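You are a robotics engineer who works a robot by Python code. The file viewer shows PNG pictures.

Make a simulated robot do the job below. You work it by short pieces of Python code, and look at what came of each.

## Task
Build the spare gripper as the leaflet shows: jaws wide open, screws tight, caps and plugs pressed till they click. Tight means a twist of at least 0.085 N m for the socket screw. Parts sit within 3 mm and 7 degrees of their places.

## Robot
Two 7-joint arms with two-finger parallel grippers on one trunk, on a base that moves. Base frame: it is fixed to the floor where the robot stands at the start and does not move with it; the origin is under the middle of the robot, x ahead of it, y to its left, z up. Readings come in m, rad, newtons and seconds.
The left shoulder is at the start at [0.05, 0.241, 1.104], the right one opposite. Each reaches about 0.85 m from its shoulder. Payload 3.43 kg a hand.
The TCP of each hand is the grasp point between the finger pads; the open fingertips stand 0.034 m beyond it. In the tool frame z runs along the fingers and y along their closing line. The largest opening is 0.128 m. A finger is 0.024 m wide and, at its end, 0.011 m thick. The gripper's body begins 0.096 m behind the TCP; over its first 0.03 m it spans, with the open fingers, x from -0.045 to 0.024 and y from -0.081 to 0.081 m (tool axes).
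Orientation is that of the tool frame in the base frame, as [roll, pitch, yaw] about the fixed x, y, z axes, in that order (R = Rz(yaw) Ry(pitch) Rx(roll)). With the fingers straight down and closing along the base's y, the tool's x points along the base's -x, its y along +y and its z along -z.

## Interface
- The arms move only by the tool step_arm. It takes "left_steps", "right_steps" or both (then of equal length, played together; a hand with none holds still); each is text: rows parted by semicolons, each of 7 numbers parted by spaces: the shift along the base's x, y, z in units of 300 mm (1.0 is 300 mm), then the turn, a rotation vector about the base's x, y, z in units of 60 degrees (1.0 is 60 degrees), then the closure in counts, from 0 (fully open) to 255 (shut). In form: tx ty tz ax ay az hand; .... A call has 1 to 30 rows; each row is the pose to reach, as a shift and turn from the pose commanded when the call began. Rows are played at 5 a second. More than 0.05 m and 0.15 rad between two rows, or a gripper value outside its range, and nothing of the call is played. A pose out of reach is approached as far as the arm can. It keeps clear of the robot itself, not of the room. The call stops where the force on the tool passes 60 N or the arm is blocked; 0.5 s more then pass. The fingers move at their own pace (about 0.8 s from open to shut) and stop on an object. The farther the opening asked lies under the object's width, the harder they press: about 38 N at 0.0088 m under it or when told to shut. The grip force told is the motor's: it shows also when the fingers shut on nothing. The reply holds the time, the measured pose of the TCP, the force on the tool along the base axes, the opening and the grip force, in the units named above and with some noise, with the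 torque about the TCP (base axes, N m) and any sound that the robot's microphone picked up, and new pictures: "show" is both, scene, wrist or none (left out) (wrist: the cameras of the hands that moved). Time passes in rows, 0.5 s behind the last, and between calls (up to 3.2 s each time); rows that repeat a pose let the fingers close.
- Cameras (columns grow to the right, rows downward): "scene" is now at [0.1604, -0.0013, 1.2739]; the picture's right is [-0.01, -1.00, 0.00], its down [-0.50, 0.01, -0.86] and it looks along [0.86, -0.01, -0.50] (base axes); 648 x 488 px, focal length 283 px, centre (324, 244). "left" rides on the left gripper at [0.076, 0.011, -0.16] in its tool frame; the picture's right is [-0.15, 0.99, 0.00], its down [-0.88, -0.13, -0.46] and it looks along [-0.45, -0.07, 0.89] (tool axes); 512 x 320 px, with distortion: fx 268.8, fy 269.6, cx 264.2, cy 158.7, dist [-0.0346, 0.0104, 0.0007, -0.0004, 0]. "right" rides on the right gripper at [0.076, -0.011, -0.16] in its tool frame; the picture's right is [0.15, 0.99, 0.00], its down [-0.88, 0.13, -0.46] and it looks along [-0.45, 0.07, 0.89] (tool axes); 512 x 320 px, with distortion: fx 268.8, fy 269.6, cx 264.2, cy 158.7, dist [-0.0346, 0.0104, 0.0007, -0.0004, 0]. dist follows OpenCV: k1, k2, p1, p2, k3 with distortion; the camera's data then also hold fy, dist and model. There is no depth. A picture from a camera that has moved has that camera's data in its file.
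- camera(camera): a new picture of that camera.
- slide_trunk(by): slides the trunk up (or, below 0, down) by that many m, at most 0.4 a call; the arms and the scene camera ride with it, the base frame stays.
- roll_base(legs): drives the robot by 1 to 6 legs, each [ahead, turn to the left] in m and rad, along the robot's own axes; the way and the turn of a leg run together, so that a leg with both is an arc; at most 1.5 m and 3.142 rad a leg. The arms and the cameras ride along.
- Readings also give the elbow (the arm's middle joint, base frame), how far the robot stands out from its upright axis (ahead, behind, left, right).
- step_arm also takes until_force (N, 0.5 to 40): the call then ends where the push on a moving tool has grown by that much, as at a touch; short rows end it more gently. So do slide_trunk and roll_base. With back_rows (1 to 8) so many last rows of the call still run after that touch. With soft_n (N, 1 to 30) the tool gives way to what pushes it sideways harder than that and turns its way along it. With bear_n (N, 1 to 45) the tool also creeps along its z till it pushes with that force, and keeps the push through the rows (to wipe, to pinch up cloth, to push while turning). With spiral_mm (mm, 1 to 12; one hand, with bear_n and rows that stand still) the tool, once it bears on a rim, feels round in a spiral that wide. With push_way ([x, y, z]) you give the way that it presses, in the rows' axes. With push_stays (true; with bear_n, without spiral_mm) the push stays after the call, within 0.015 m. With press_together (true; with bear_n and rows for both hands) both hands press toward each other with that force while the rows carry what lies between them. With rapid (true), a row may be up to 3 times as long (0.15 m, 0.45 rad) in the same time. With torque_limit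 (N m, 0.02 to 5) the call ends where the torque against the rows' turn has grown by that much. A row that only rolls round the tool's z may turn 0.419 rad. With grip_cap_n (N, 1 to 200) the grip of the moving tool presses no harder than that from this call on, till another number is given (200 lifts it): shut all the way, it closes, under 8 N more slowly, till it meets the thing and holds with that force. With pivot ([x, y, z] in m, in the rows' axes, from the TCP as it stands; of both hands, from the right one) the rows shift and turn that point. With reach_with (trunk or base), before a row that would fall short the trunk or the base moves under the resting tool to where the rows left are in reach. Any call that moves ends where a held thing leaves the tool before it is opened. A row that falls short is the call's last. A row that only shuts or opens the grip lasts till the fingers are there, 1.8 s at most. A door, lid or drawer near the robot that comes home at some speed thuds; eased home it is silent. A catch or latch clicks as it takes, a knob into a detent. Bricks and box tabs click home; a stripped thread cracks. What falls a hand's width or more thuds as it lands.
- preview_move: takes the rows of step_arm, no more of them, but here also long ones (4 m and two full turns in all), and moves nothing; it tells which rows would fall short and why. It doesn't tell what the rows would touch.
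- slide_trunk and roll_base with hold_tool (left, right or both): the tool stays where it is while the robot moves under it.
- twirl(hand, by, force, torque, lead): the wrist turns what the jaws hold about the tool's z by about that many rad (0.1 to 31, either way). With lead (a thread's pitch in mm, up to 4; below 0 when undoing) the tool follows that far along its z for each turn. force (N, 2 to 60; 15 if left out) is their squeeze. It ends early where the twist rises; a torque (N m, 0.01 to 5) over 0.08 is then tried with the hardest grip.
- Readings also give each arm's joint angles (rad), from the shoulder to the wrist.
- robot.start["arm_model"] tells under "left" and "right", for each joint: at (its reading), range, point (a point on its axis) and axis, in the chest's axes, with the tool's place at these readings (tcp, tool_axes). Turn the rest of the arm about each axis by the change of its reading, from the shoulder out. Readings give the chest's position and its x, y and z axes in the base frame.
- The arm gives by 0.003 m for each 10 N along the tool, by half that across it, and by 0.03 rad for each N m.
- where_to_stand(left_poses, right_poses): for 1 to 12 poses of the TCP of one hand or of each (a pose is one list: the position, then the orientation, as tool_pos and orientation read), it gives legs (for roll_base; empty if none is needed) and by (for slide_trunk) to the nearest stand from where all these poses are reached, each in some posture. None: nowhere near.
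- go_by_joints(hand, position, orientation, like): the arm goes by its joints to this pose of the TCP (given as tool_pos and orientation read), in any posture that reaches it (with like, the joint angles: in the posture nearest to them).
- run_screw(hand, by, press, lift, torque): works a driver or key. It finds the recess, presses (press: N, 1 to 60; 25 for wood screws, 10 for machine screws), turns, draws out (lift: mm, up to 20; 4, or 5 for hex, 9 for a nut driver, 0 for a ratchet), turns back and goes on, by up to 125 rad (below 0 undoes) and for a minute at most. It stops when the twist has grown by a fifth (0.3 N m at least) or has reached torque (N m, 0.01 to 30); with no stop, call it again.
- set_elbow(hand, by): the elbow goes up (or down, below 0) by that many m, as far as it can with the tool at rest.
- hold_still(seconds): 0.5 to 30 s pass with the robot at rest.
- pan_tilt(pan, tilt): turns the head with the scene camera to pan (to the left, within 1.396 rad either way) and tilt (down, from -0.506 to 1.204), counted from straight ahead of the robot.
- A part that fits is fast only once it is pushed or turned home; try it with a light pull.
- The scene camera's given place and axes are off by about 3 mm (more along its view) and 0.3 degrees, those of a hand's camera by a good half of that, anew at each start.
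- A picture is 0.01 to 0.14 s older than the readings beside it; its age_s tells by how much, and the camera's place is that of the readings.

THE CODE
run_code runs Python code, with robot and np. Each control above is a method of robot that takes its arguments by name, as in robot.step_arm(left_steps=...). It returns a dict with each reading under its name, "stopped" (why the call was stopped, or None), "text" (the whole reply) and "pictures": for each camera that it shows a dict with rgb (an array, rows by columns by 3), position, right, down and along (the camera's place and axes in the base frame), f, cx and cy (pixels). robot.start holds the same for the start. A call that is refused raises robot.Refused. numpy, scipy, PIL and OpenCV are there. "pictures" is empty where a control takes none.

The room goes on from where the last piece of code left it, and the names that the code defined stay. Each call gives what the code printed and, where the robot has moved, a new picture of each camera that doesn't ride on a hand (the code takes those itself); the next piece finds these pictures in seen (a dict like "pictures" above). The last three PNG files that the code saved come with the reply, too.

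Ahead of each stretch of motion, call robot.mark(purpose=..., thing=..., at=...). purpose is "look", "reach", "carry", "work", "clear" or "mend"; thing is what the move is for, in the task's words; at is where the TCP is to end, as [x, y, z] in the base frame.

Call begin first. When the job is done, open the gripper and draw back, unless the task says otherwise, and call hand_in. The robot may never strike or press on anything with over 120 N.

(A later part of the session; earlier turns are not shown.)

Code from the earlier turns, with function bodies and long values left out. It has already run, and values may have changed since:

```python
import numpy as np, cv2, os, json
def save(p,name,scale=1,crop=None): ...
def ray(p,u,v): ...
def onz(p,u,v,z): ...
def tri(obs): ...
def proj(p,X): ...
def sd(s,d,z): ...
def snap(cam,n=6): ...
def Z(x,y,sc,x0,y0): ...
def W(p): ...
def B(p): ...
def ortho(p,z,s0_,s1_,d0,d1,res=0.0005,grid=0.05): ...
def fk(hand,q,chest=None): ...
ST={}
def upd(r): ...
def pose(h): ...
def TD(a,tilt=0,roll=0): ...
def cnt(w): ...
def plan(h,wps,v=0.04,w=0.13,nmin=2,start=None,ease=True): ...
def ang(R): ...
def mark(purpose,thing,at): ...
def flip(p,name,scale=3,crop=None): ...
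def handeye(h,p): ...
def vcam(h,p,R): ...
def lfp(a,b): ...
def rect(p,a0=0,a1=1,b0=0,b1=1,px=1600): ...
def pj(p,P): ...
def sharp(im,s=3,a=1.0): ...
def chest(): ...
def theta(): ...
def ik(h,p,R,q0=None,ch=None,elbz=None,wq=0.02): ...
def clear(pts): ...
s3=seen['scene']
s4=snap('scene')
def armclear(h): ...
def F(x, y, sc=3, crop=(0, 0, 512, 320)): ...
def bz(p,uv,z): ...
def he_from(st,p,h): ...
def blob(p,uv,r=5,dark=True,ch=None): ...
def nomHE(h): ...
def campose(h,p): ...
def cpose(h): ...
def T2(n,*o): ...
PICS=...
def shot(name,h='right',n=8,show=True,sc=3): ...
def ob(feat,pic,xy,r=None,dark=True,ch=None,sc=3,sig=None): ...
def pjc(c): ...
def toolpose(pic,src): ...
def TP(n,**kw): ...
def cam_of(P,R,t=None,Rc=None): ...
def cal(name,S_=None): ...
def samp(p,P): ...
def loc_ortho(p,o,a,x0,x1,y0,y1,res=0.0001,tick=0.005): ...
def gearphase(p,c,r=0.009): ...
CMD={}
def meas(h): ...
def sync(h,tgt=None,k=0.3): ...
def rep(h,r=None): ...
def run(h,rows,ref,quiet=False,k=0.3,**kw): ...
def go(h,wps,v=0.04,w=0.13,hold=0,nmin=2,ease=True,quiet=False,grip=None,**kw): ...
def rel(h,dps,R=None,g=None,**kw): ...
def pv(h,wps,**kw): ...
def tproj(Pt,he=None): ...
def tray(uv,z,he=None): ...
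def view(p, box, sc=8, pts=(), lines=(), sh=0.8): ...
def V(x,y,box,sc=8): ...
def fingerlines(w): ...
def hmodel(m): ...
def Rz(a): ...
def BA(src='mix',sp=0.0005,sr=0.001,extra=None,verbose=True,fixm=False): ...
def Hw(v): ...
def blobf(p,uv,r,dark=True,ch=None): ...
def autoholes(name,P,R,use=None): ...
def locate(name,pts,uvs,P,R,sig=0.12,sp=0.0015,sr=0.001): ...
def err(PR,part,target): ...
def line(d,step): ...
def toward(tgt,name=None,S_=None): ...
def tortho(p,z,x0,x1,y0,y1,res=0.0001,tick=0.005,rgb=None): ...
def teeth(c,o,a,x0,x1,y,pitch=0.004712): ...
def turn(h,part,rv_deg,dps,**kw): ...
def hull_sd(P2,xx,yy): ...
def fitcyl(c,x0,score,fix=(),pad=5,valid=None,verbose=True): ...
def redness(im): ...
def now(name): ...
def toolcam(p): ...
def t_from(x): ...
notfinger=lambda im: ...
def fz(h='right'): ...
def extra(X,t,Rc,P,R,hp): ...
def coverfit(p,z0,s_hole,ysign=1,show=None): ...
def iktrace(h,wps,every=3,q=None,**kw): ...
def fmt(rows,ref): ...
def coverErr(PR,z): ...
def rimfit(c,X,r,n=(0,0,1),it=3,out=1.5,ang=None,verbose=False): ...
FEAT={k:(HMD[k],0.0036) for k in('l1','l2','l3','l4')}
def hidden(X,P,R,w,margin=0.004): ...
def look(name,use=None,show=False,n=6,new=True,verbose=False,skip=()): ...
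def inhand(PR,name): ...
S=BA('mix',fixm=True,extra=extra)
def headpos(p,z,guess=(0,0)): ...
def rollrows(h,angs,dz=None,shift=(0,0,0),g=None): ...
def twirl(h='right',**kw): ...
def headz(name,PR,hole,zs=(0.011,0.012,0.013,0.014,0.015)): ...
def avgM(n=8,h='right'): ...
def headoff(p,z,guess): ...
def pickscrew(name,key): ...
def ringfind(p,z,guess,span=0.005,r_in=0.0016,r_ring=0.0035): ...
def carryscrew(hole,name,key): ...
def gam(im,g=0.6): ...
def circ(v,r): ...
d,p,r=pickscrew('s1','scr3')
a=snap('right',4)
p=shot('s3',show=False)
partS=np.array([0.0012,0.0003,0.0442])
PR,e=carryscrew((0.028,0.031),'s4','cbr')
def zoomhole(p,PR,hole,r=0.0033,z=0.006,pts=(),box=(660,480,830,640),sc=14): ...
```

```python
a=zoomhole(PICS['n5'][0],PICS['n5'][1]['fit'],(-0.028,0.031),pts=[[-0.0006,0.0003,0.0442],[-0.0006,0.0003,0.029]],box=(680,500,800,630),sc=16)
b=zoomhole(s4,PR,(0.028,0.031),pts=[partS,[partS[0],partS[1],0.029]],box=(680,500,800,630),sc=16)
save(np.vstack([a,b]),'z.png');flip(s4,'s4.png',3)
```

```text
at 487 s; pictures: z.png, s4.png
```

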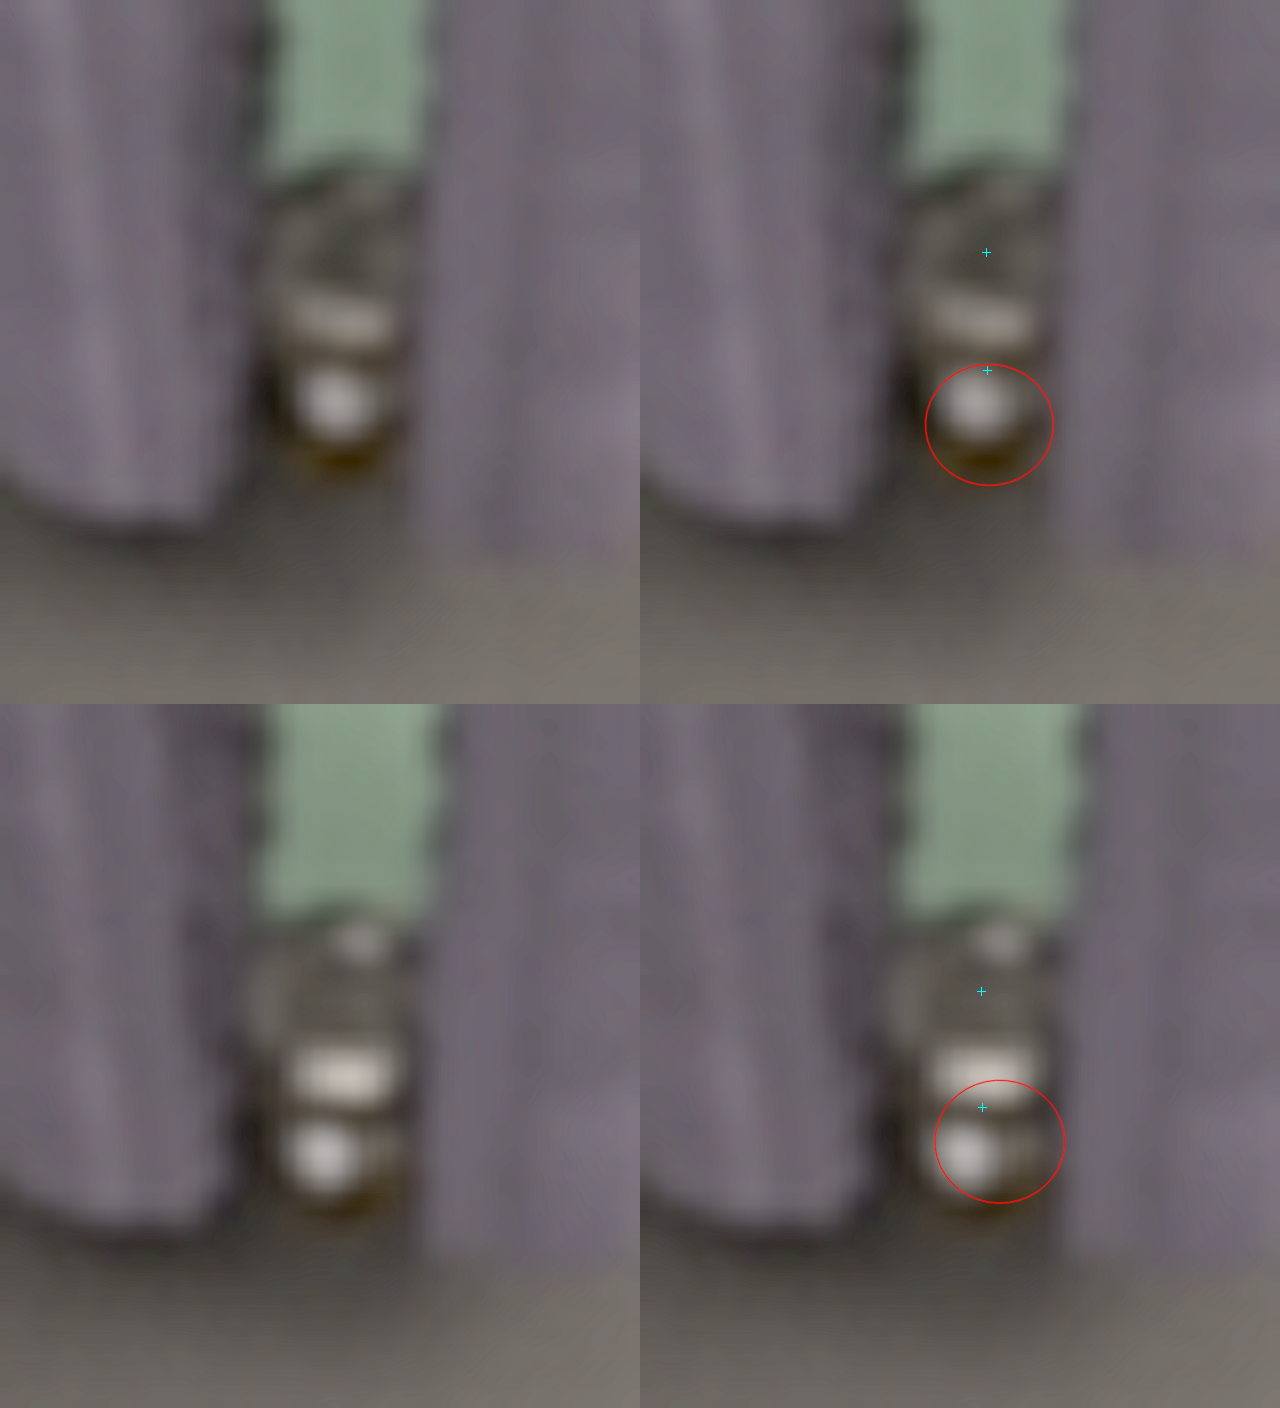

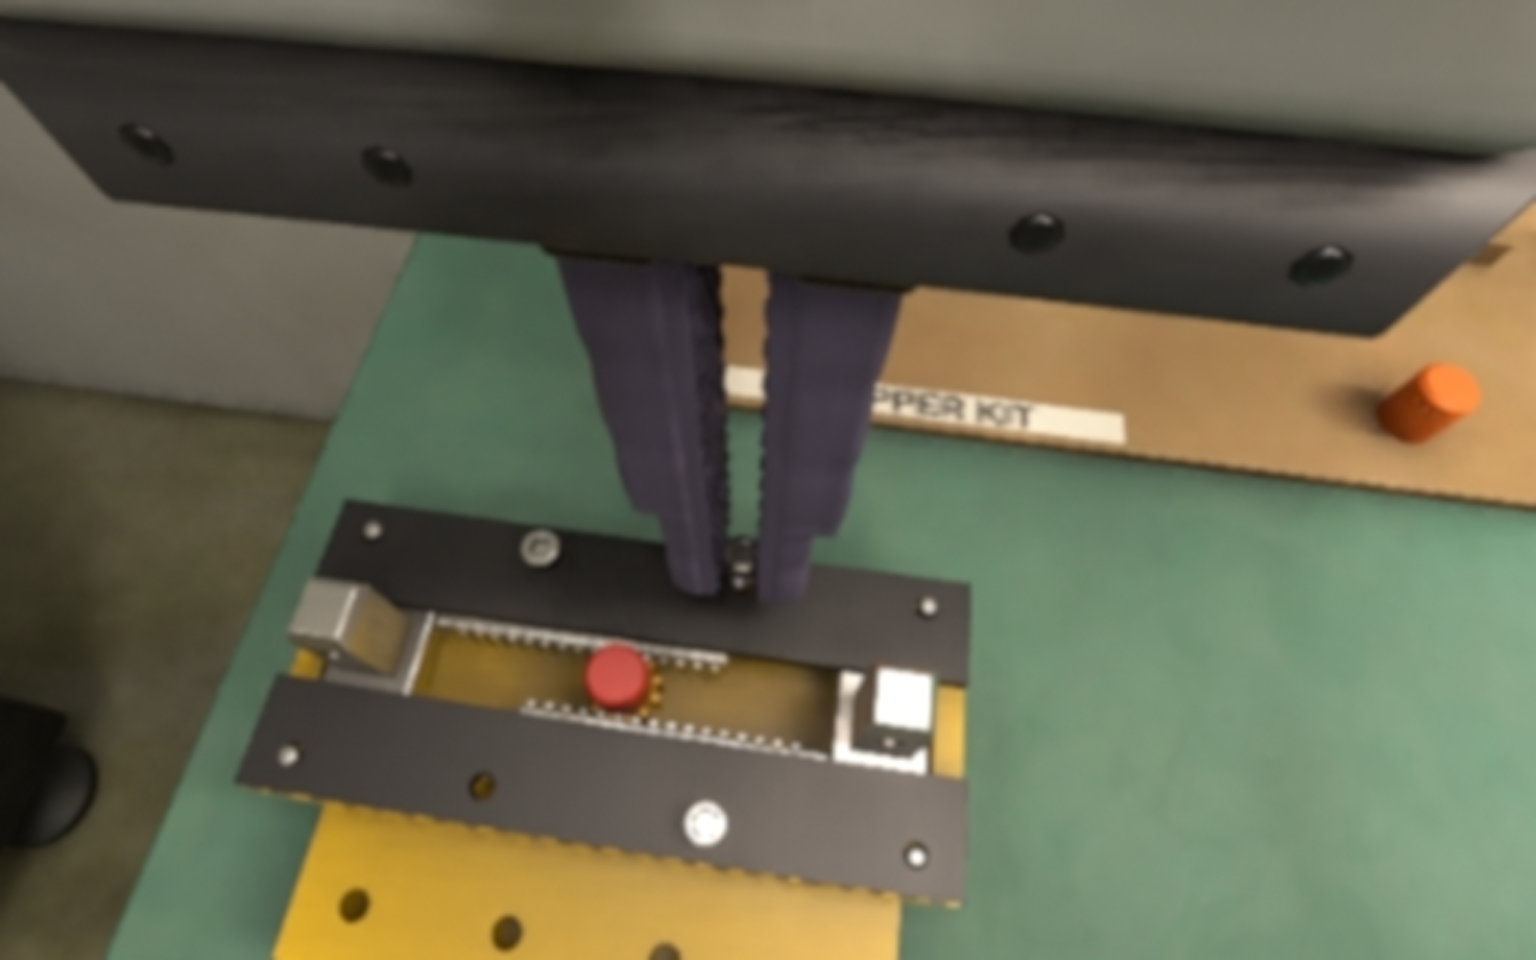

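```python
ds=np.array([[0.4,0.4,-1],[0.6,0.6,-2.5],[0.6,0.6,-4],[0.6,0.6,-5.5],[0.6,0.5,-7],[0.6,0.3,-8.5],[0.6,0.1,-10],[0.6,0,-11],[0.6,0,-12]])*1e-3
r=rel('right',ds,until_force=3)
PR=look('s5',skip=('cbr',))
save(zoomhole(s5,PR,(0.028,0.031),pts=[partS,[partS[0],partS[1],0.029]]),'z.png')
```

```text
right t 489.7 p [0.1746 0.1423 0.9689] az 90.18 z [-0.008 -0.005 -1.   ] F [-2.8 -1.2  0.6] M [-0.01 -0.02  0.  ] w 0.0086 g 37.8 q [ 1.14  1.82 -0.94  2.26 -1.35  1.66 -1.14]
   >> stopped in row 9 (right hand): the force on the tool changed by as much as was asked; the commanded pose now lies on the row's line, as far along as the tool got
s5 ['l1', 'l2', 'cfl'] corr mm [-0.55  0.46 -1.43  0.79 -0.01 -0.24] res [0.14 0.16 0.25] TCP in housing mm [27.99 32.68 43.18] z [-0.0076 -0.0044 -1.    ]
at 490 s; pictures: scene, z.png
```

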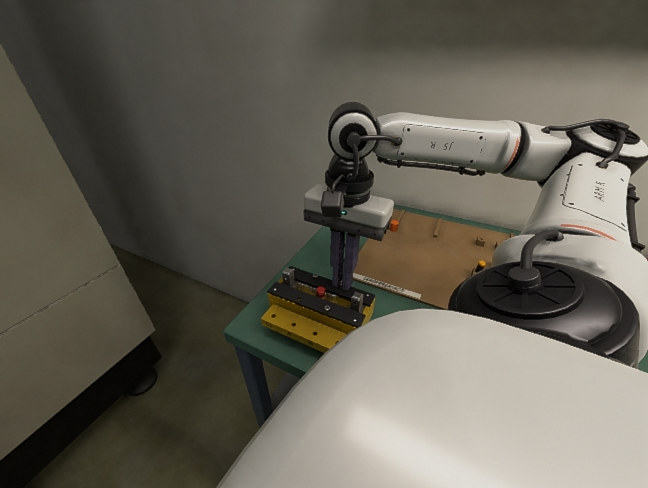

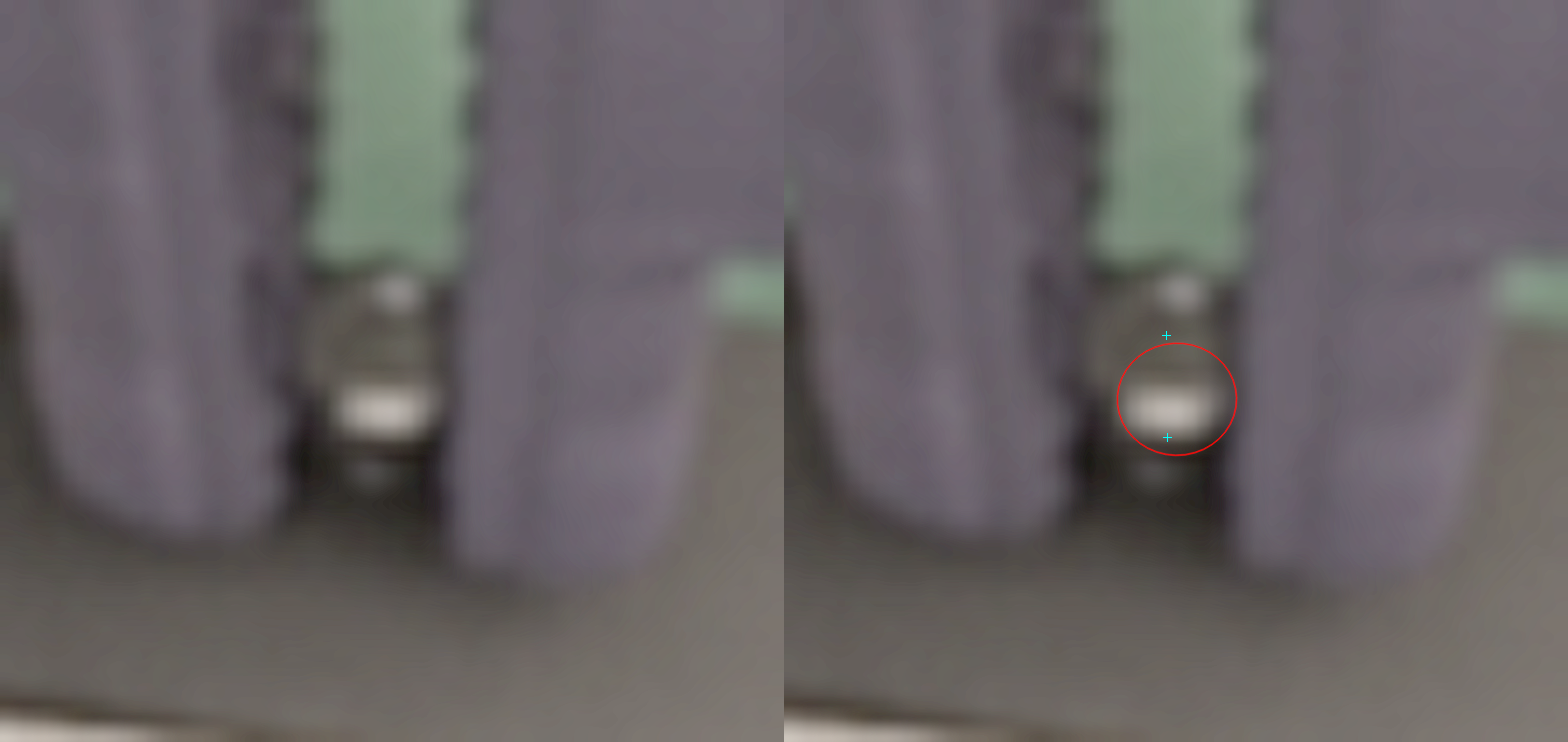

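```python
mark('work','socket screw 3: start, run down and tighten',Hw([0.028,0.031,0.0415]))
p0,R0=CMD['right'];off=R0@np.array([0.0015,0.0001,0.032]);piv=[float(x) for x in (W(p0+off)-W(p0))]
rows,ref=rollrows('right',np.arange(1,10)*0.37)
try:
    r=run('right',rows,ref,bear_n=3,torque_limit=0.15,pivot=piv)
except robot.Refused as ex: print('refused',ex)
PR=look('s6',skip=('cbr',))
save(zoomhole(s6,PR,(0.028,0.031),pts=[partS,[partS[0],partS[1],0.029]]),'z.png')
```

```text
right t 492.1 p [0.1745 0.1406 0.9686] az -100.89 z [-0.021 -0.007 -1.   ] F [-3.1 -0.1  3.1] M [-0.03  0.01 -0.02] w 0.0086 g 38.0 q [ 0.87  1.9  -0.74  2.28 -1.31  1.54  2.17]
too few holes []
at 492 s; pictures: scene, z.png
```

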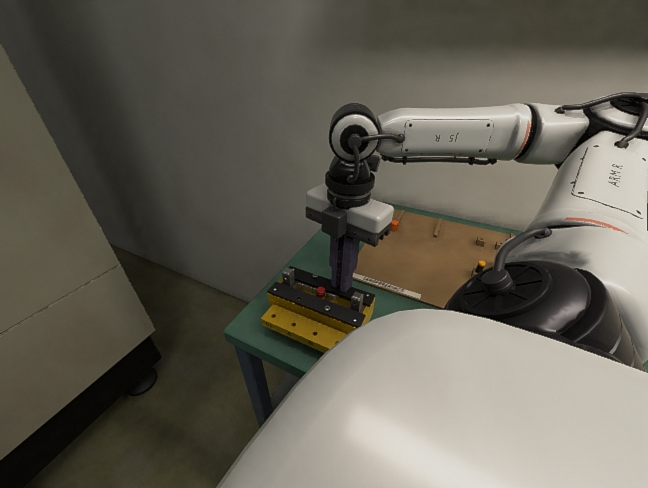

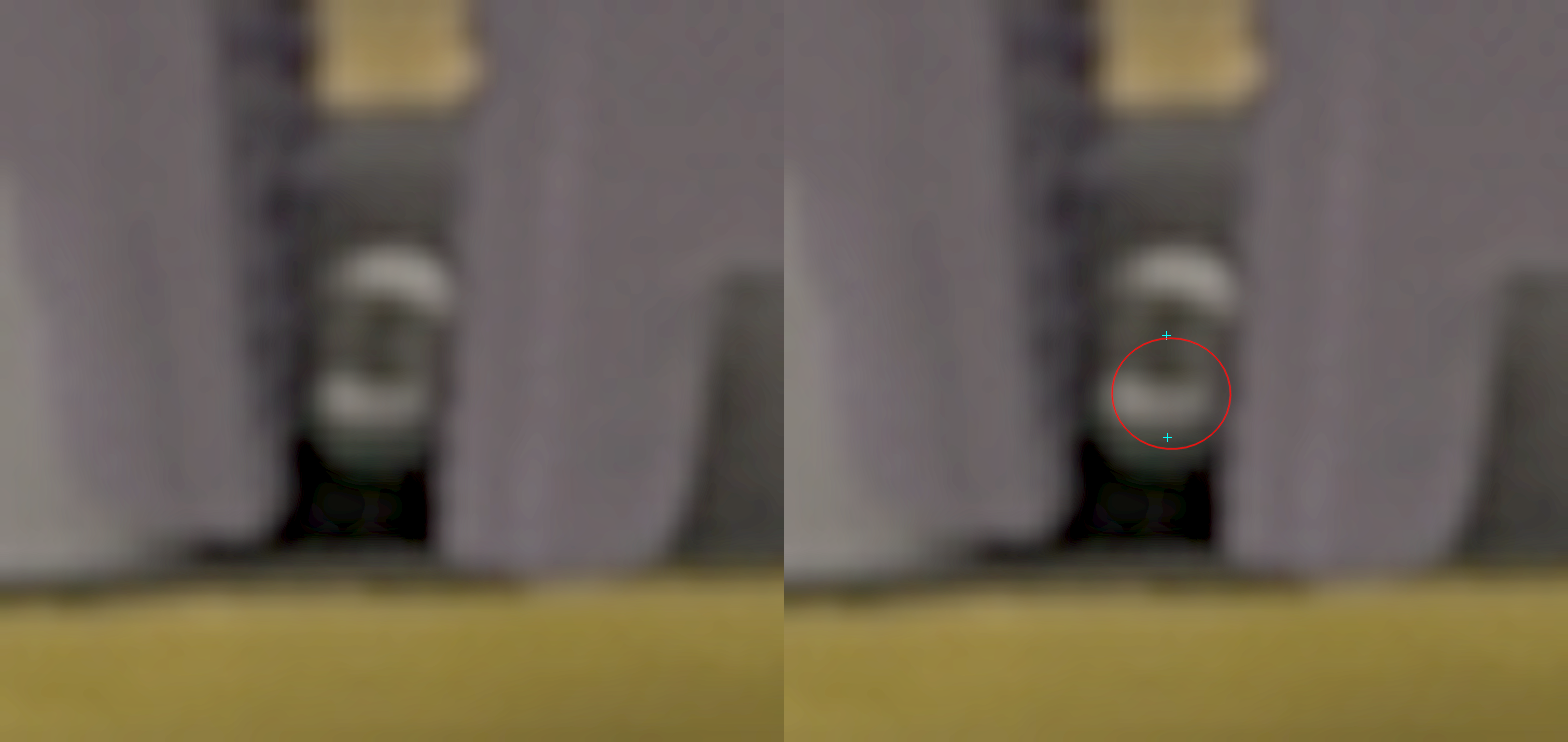

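```python
p0,R0=CMD['right'];e=np.array([0.1740,0.1413,0.9680])-p0;print(e)
r=rel('right',[e*0.5,e,e],R=TD(-100.9),g=cnt(0.0165))
p=shot('s7',show=False);h=ringfind(p,0.029,(0,0),span=0.003);print(h)
save(gam(view(p,(660,480,830,640),sc=12,pts=[tproj([0,0,0.029])])),'z.png')
```

```text
[-0.0005  0.0007 -0.0006]
right t 493.2 p [0.1755 0.1403 0.9662] az -100.55 z [ 0.004 -0.004 -1.   ] F [ 0.  -0.4 -0.7] M [-0.02 -0.01 -0.01] w 0.0167 g 0.1 q [ 0.86  1.87 -0.72  2.26 -1.31  1.57  2.18]
s7 cam-derived [0.1744 0.1407 0.9659] az -100.57 [ 0.0048 -0.0048 -1.    ]
(array([-0.0018, -0.0012,  0.029 ]), 0.32629653811454773)
at 493 s; pictures: scene, z.png
```

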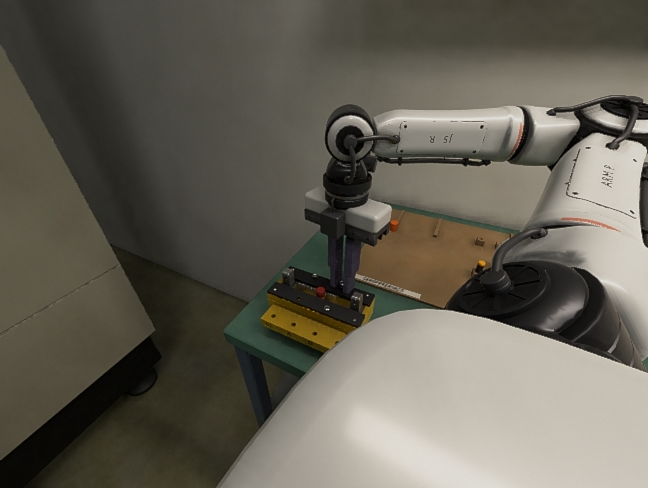

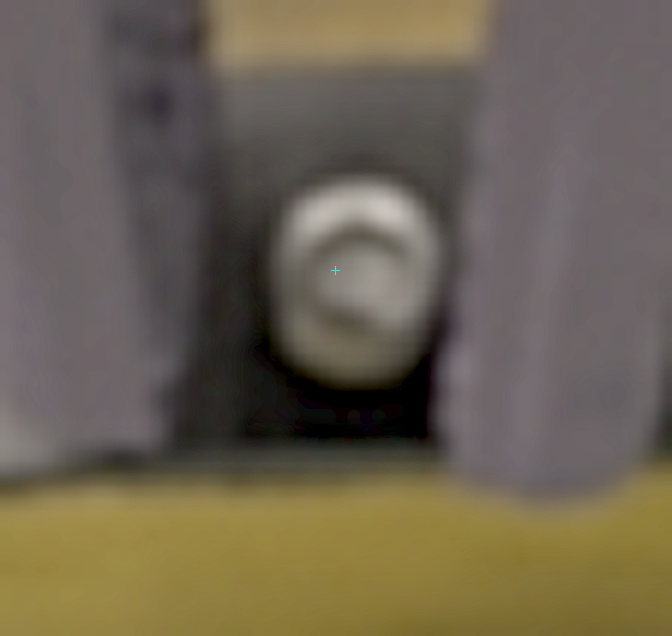

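```python
e=np.array([-0.0011,0.0004,0.0016])
r=rel('right',[e*0.6,e])
p=shot('s8',show=False);h=ringfind(p,0.029,(0,0),span=0.003);print(h)
if np.hypot(*h[0][:2])<0.0016:
    r=twirl('right',by=31,lead=0.45,force=15,torque=0.15)
p2=shot('s9',show=False)
save(np.hstack([gam(view(q,(660,480,830,640),sc=12,pts=[tproj([0,0,0.029])])) for q in (p,p2)]),'z.png')
```

```text
right t 493.8 p [0.1728 0.1409 0.9686] az -100.55 z [ 0.004 -0.005 -1.   ] F [-0.5  0.7  0.3] M [-0.01  0.02  0.  ] w 0.0167 g 0.2 q [ 0.86  1.86 -0.71  2.26 -1.31  1.58  2.18]
s8 cam-derived [0.1726 0.1412 0.969 ] az -100.51 [ 0.0043 -0.0039 -1.    ]
(array([-0.0014,  0.0005,  0.029 ]), 0.2731906771659851)
right t 557.4 p [0.1726 0.1407 0.9656] az -131.57 z [-0.003 -0.011 -1.   ] F [ 0.7 -0.2 -0.3] M [ 0.03 -0.02 -0.01] w 0.0171 g 0.0 q [ 0.27  2.32 -0.48  2.26 -1.02  1.06  2.49]
   >> left_mean force: [-0.16, 0.17, 0.18]
   >> right_mean force: [-0.07, 0.07, -0.19]
   >> fingers rolled: 19.373
   >> strokes: 7
   moved mm [-0.16 -0.19 -2.96]
s9 cam-derived [0.1727 0.1404 0.9655] az -131.55 [-0.0033 -0.0112 -0.9999]
at 557 s; pictures: scene, z.png
```

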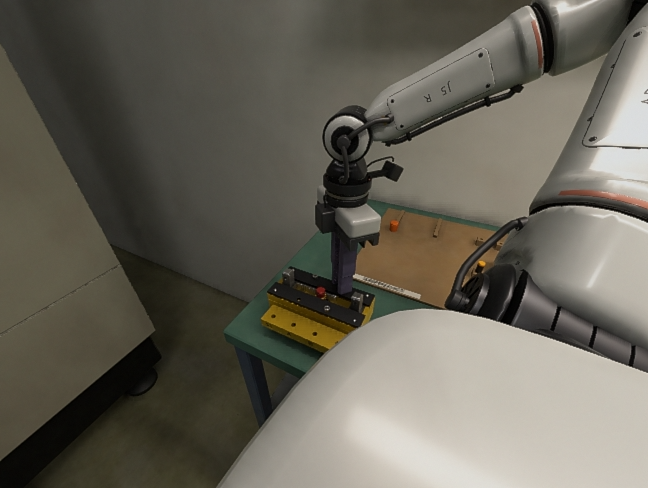

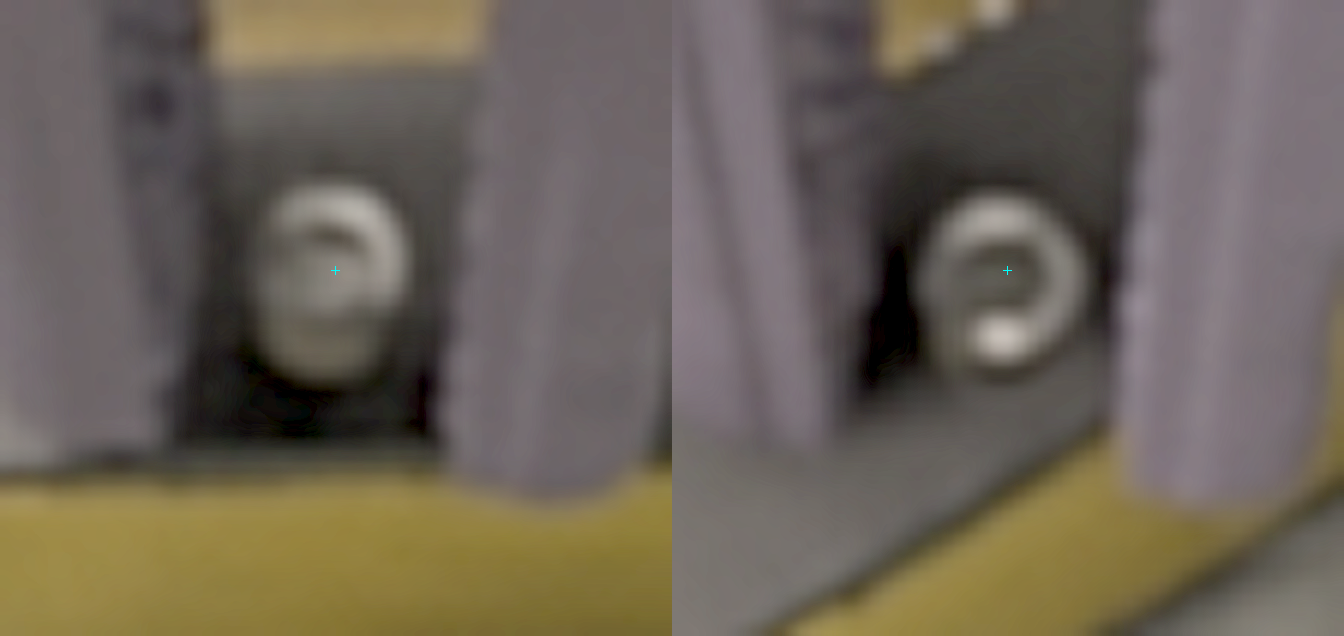

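```python
r=twirl('right',by=19,lead=0.1,force=15,torque=0.15)
p2=shot('s10',show=False)
save(np.hstack([gam(view(q,(660,480,830,640),sc=12,pts=[tproj([0,0,0.029])])) for q in (s9,p2)]),'z.png')
```

```text
right t 607.9 p [0.1737 0.141  0.9651] az -136.06 z [-0.01  -0.012 -1.   ] F [-0.1 -0.2  0.5] M [ 0.03  0.03 -0.01] w 0.0162 g 0.0 q [ 0.23  2.38 -0.49  2.26 -0.96  0.99  2.52]
   >> left_mean force: [0.1, -0.08, -0.05]
   >> right_mean force: [-0.1, 0.23, -0.22]
   >> fingers rolled: 9.076
   >> strokes: 6
   >> stopped: it turns too hard, or the strokes slip, at about 0.14 N m
   moved mm [ 1.11  0.31 -0.58]
s10 cam-derived [0.1737 0.1407 0.9646] az -136.05 [-0.0105 -0.0116 -0.9999]
at 608 s; pictures: scene, z.png
```

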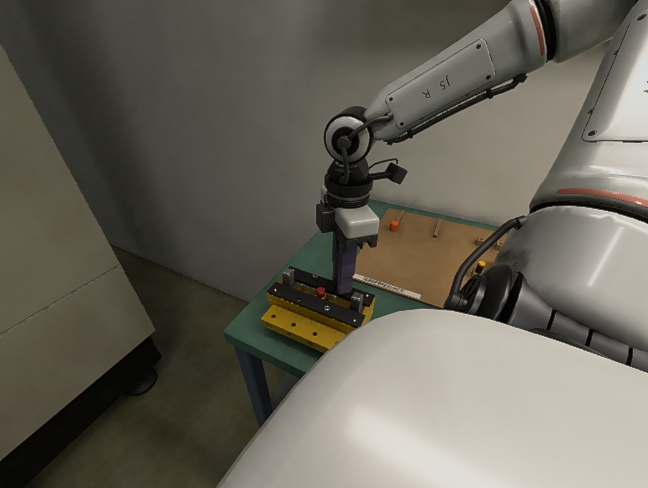

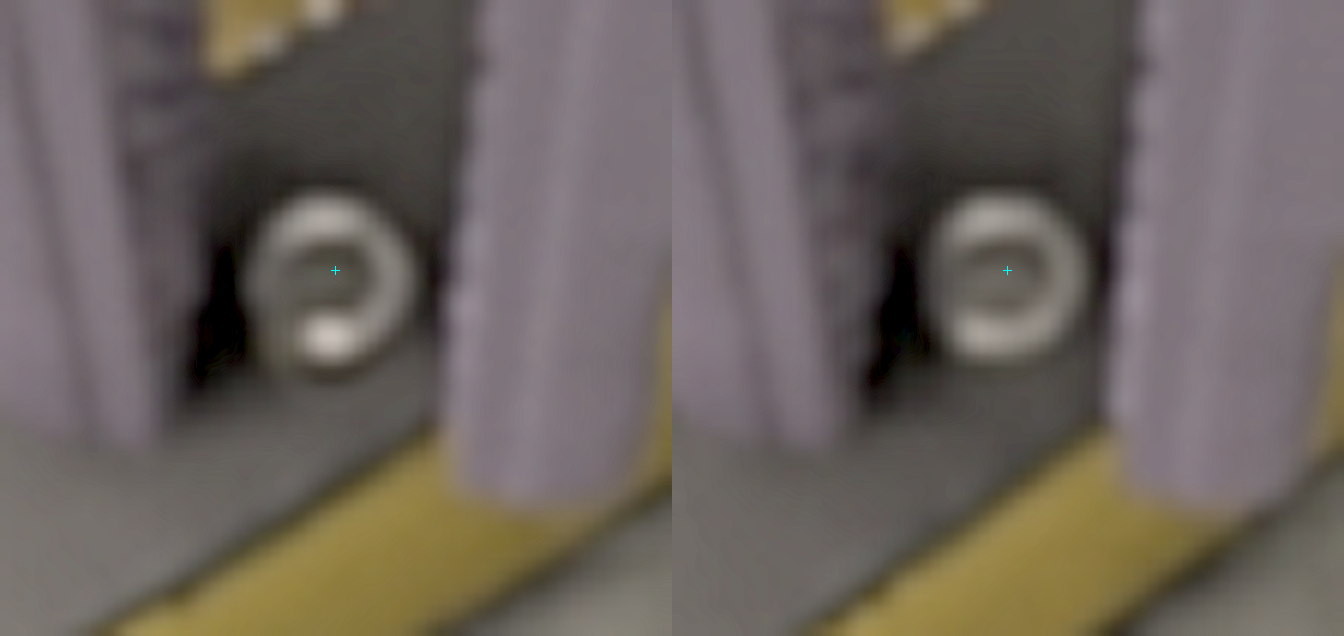

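```python
FEAT.pop('cbr',None)
p0,R0=CMD['right'];X=S['X']['scr4']+np.array([0.001,-0.0007,0]);print(X)
wps=[(p0+[0.002,0.004,0.042],TD(-128)),([0.26,0.25,1.025],TD(-85)),([0.49,0.475,0.997],TD(-12)),([X[0],X[1],0.96],TD(0)),([X[0],X[1],0.945],TD(0),cnt(0.017))]
pv('right',wps,w=0.14)
pv('right',wps+[([X[0],X[1],0.917],TD(0))],w=0.14)
q=iktrace('right',wps+[([X[0],X[1],0.917],TD(0))],w=0.14)
```

```text
[0.5439 0.5071 0.8894]
23 rows: every row is in reach
24 rows: every row is in reach
0 [0.1739 0.1416 0.9793] [ 0.26  2.39 -0.47  2.25 -0.93  1.05  2.47] 0.0 [0.4421 0.1649 1.3531]
3 [0.1888 0.1634 1.0166] [ 0.43  2.38 -0.5   2.19 -0.92  1.24  2.09] 0.0 [0.4767 0.1672 1.3394]
6 [0.2331 0.2185 1.0241] [ 0.66  2.39 -0.74  2.11 -0.99  1.35  1.55] 0.0 [0.524  0.1648 1.3148]
9 [0.2829 0.276  1.0246] [ 0.84  2.41 -0.95  1.99 -1.06  1.44  0.98] 0.0 [0.5584 0.1591 1.291 ]
12 [0.341  0.3396 1.0208] [ 0.97  2.42 -1.11  1.8  -1.14  1.51  0.38] 0.0 [0.5799 0.1572 1.2671]
15 [0.4066 0.4053 1.0127] [ 1.07  2.39 -1.24  1.52 -1.21  1.56 -0.24] 0.0 [0.5865 0.1644 1.2435]
18 [0.4755 0.4643 1.0002] [ 1.14  2.31 -1.33  1.17 -1.27  1.6  -0.88] 0.0 [0.5777 0.182  1.2206]
21 [0.5439 0.5071 0.955 ] [ 1.27  2.18 -1.49  0.76 -1.32  1.58 -1.46] 0.0 [0.557  0.2069 1.1848]
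23 [0.5439 0.5071 0.917 ] [ 1.36  2.17 -1.61  0.79 -1.33  1.5  -1.45] 0.0 [0.5604 0.2073 1.168 ]
at 608 s; pictures: scene
```

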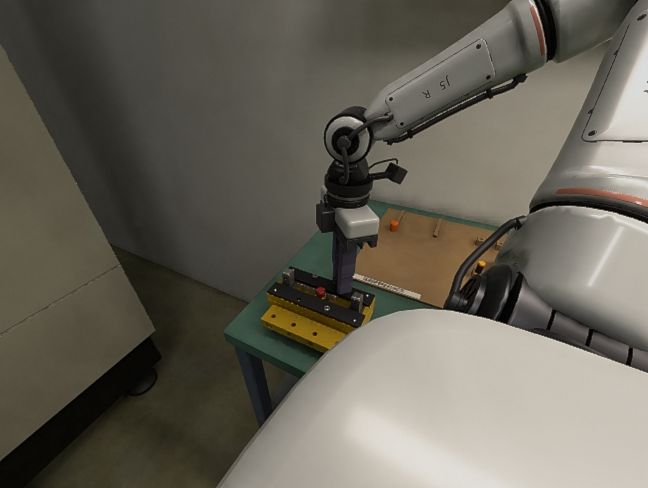

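```python
mark('reach','socket screw 4',[X[0],X[1],0.919])
r=go('right',wps,w=0.14)
p=shot('s11',show=True)
P,R=meas('right');g=R.T@(X-P);print('expected',g);h=headoff(p,P[2]-0.890,g);print(ringfind(p,P[2]-0.890,g[:2]))
```

```text
right t 613.1 p [0.5432 0.5072 0.9441] az -0.02 z [-0.     0.001 -1.   ] F [-1.1 -0.7  0.4] M [-0.02 -0.02 -0.01] w 0.0162 g 0.1 q [ 1.3   2.18 -1.52  0.77 -1.34  1.56 -1.46]
s11 cam-derived [0.5429 0.5068 0.9451] az -0.06 [-0.0007  0.0011 -1.    ]
expected [-0.0007 -0.0002  0.0547]
  head in tool [-0.0007 -0.0015  0.0541] (blob [-0.0012 -0.001   0.0541] rim [-0.0003 -0.0019  0.0541] )
(array([-0.0005, -0.0009,  0.0541]), 0.3159147799015045)
at 613 s; pictures: scene, s11.png
```

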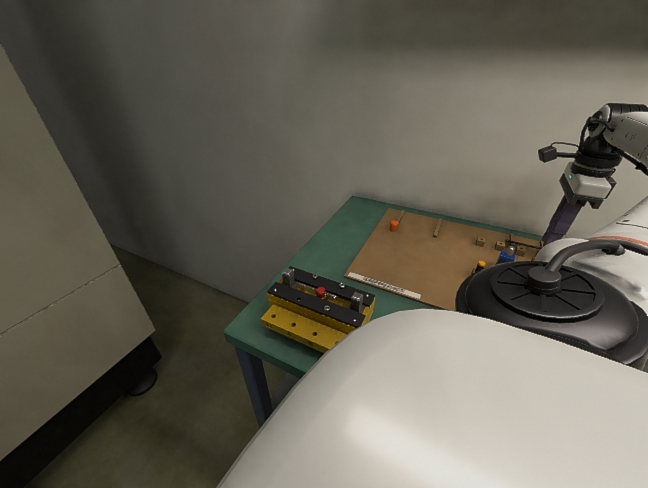

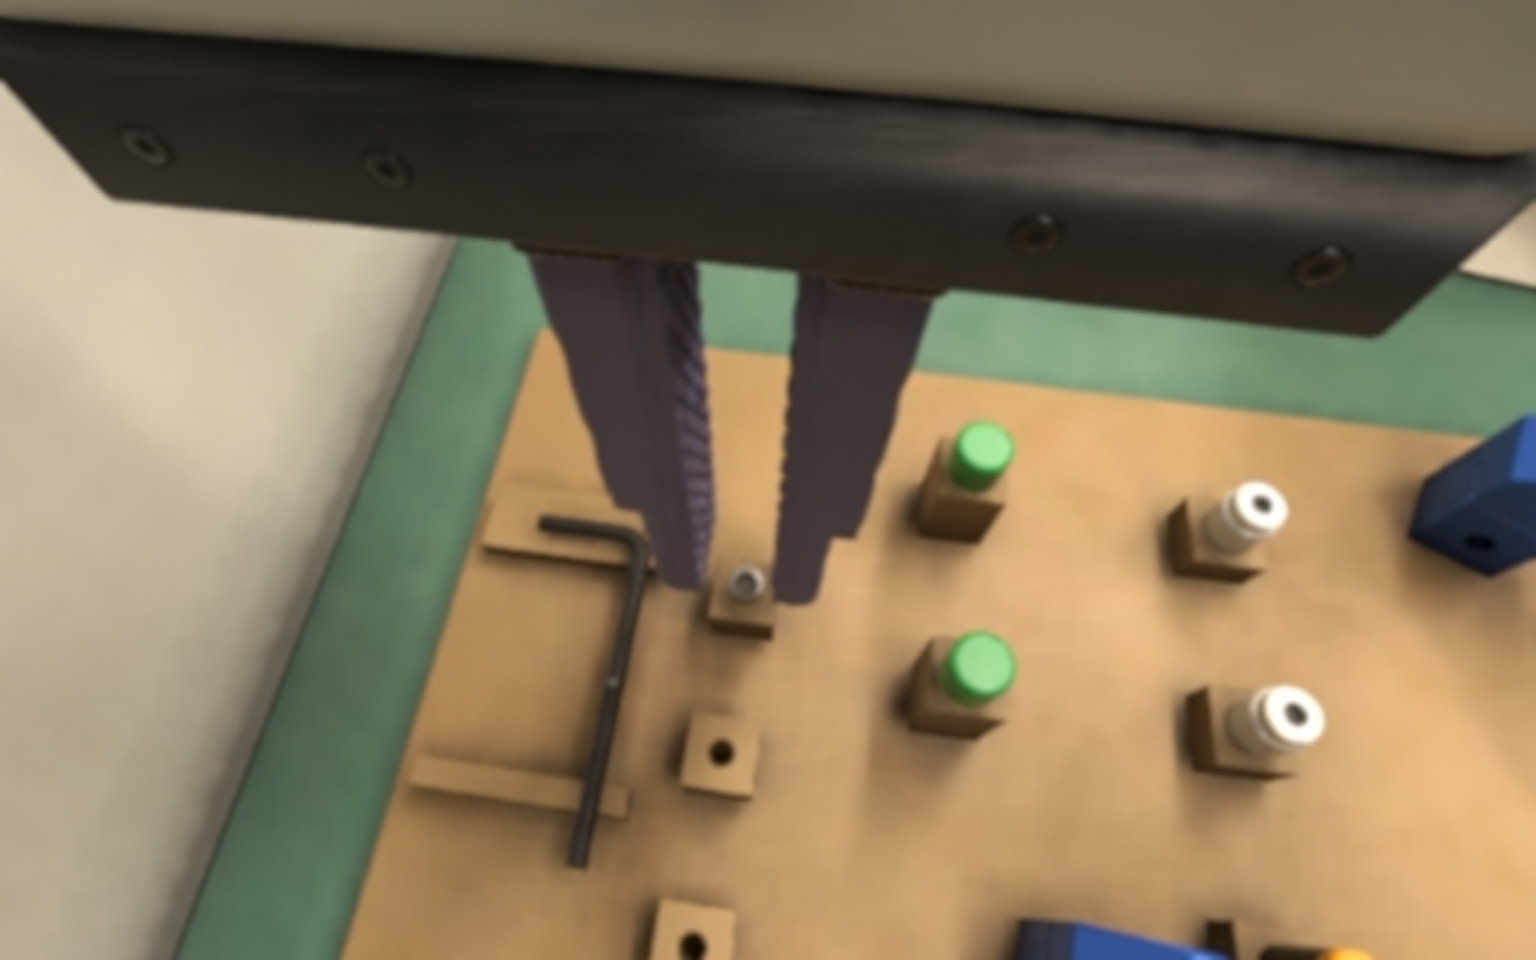

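```python
d=R@np.array([0.0,-0.0008,0]);d[2]=0
zs=[0.937,0.929,0.924,0.922,0.9205,0.919,0.9175,0.916]
r=rel('right',[d+[0,0,q-P[2]] for q in zs],g=cnt(0.015),until_force=2.5)
p=shot('s12',show=False);print(ringfind(p,0.029,(0,0),span=0.003))
save(gam(view(p,(660,480,830,640),sc=12,pts=[tproj([0,0,0.029])])),'z.png')
```

```text
right t 615.5 p [0.5433 0.5064 0.9188] az 0.01 z [-0.001  0.    -1.   ] F [ 0.2 -1.4  0. ] M [-0.01 -0.02 -0.03] w 0.015 g 0.0 q [ 1.36  2.18 -1.6   0.79 -1.34  1.51 -1.45]
   >> stopped in row 8 (right hand): the force on the tool changed by as much as was asked; the commanded pose now lies on the row's line, as far along as the tool got
s12 cam-derived [0.5425 0.5062 0.9183] az -0.04 [-0.0011  0.0004 -1.    ]
(array([0.0002, 0.0006, 0.029 ]), 0.30504804849624634)
at 616 s; pictures: scene, z.png
```

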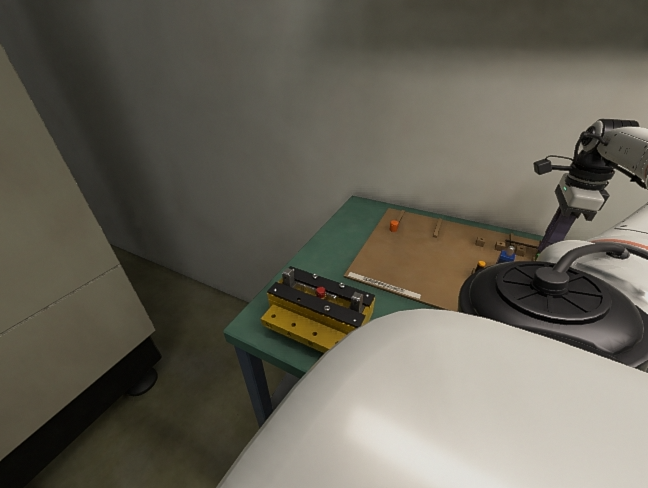

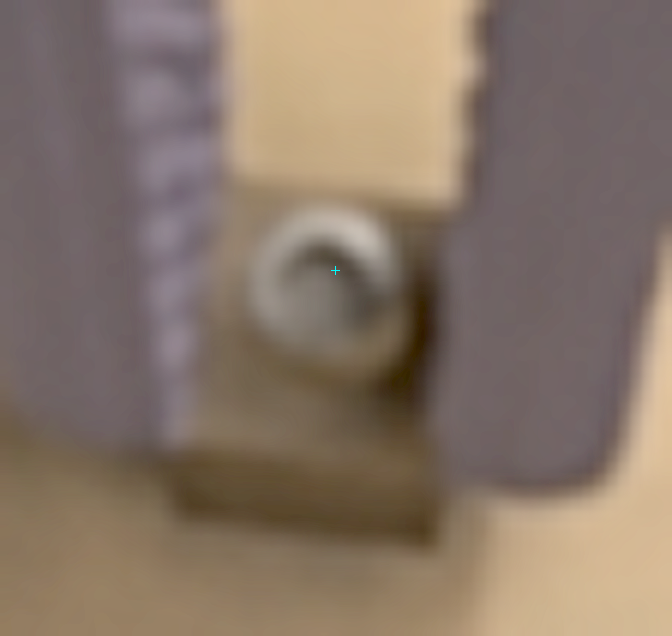

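```python
r=rel('right',[[0,0,0]],g=255)
a=snap('right',4)
mark('carry','socket screw 4 to the front left hole',Hw([-0.028,-0.031,0.0444]))
r=rel('right',[[0,0,z] for z in (0.003,0.009,0.018,0.028,0.034)])
p=shot('s13',show=False)
save(np.hstack([gam(view(q,(660,480,830,640),sc=10,pts=[tproj([0,0,0.029]),tproj([0,0,0.044])])) for q in (a,p,s3)]),'z1.png')
if 0.0078<ST['right_width']<0.0092:
    partS=np.array([0.0010,0.0003,0.0442]);hole=(-0.028,-0.031)
    Rg=TD(90);tgt=Hw([hole[0],hole[1],0.012])-Rg@partS;p0=CMD['right'][0]
    go('right',[(p0+[-0.045,-0.025,0.048],TD(10)),([0.20,0.20,1.022],TD(62)),(tgt+[0.002,0.006,0.029],TD(89)),(tgt+[0,0,0.008],Rg),(tgt,Rg)],w=0.14)
    PR=look('s14',skip=('cfl',));e=err(PR,partS,[hole[0],hole[1],0.006])
    save(zoomhole(s14,PR,hole,pts=[partS,[partS[0],partS[1],0.029]],box=(680,500,800,630),sc=16),'z.png')
```

```text
right t 616.2 p [0.5433 0.5064 0.9188] az 0.01 z [-0.001  0.    -1.   ] F [ 0.1 -0.2 -0.4] M [-0.03 -0.01  0.  ] w 0.009 g 38.6 q [ 1.36  2.18 -1.6   0.79 -1.34  1.51 -1.45]
   >> left_mean force: [-0.07, 0.37, -0.07]
   >> right_mean force: [-0.11, 0.1, -0.09]
right t 617.7 p [0.5436 0.5065 0.953 ] az -0.04 z [-0.     0.002 -1.   ] F [-0.1 -1.1  0.7] M [-0.01  0.03  0.  ] w 0.009 g 37.9 q [ 1.27  2.18 -1.5   0.77 -1.32  1.57 -1.46]
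s13 cam-derived [0.5441 0.506  0.9527] az -0.10 [-0.0002  0.0018 -1.    ]
right t 622.3 p [0.119  0.079  0.9806] az 90.12 z [-0.003 -0.    -1.   ] F [ 0.5 -0.7 -0.2] M [ 0.02 -0.04  0.02] w 0.009 g 38.1 q [ 0.98  1.38 -0.63  2.21 -1.44  1.92 -0.83]
s14 ['l1', 'l2', 'l3', 'l4'] corr mm [ 0.06 -0.12  0.02 -0.01 -0.22  0.93] res [0.13 0.02 0.07 0.03] TCP in housing mm [-27.18 -30.92  56.3 ] z [-0.003  -0.0001 -1.    ]
   to go mm [-0.39  0.92 -6.1 ]
at 622 s; pictures: scene, z1.png, z.png
```

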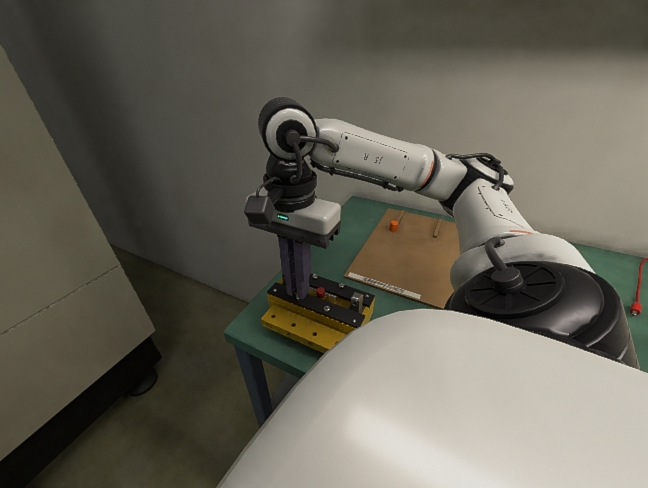

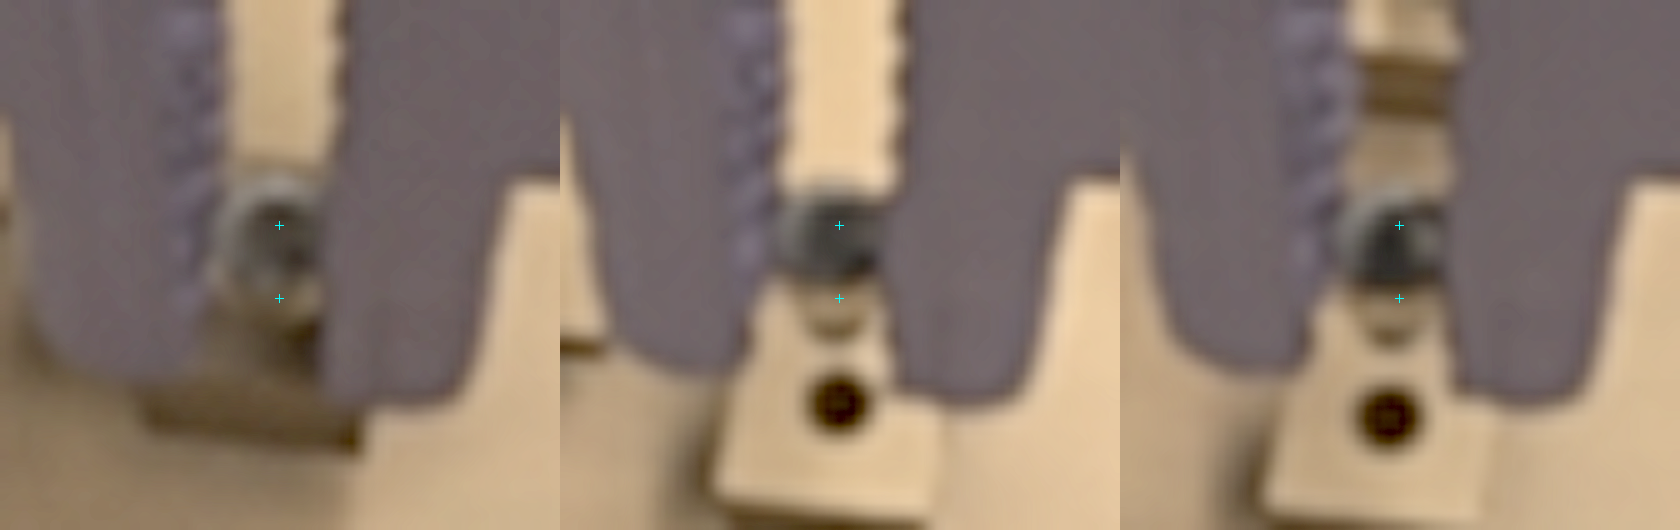

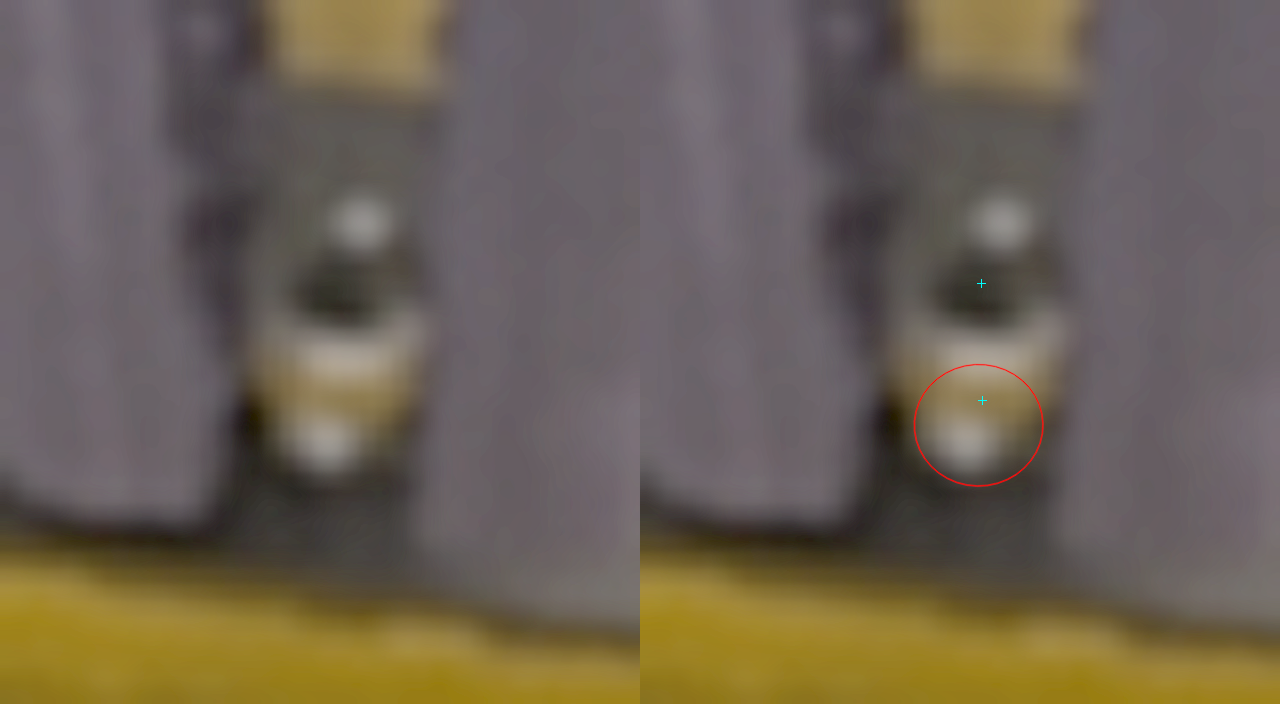

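```python
ds=np.array([[-0.3,0.7,-1],[-0.4,1.1,-2.5],[-0.4,1.1,-4],[-0.4,1.1,-5.5],[-0.4,1.1,-7],[-0.4,1.0,-8.5],[-0.4,1.0,-10],[-0.4,0.9,-11.3],[-0.4,0.9,-12.5],[-0.4,0.9,-13.5]])*1e-3
r=rel('right',ds,until_force=3)
PR=look('s15',skip=('cfl',))
save(zoomhole(s15,PR,hole,pts=[partS,[partS[0],partS[1],0.029]],box=(680,500,800,630),sc=16),'z.png')
```

```text
right t 624.8 p [0.118  0.0802 0.9693] az 90.03 z [-0.002 -0.    -1.   ] F [-0.9 -1.2 -0.4] M [0.   0.03 0.  ] w 0.009 g 38.3 q [ 0.95  1.4  -0.65  2.22 -1.46  1.87 -0.84]
   >> stopped in row 10 (right hand): the force on the tool changed by as much as was asked; the commanded pose now lies on the row's line, as far along as the tool got
s15 ['l1', 'l2', 'l3', 'l4'] corr mm [ 0.56  0.07 -0.28  0.01 -0.23  0.95] res [0.09 0.04 0.1  0.03] TCP in housing mm [-27.69 -29.54  44.68] z [-0.0022 -0.0003 -1.    ]
at 625 s; pictures: scene, z.png
```

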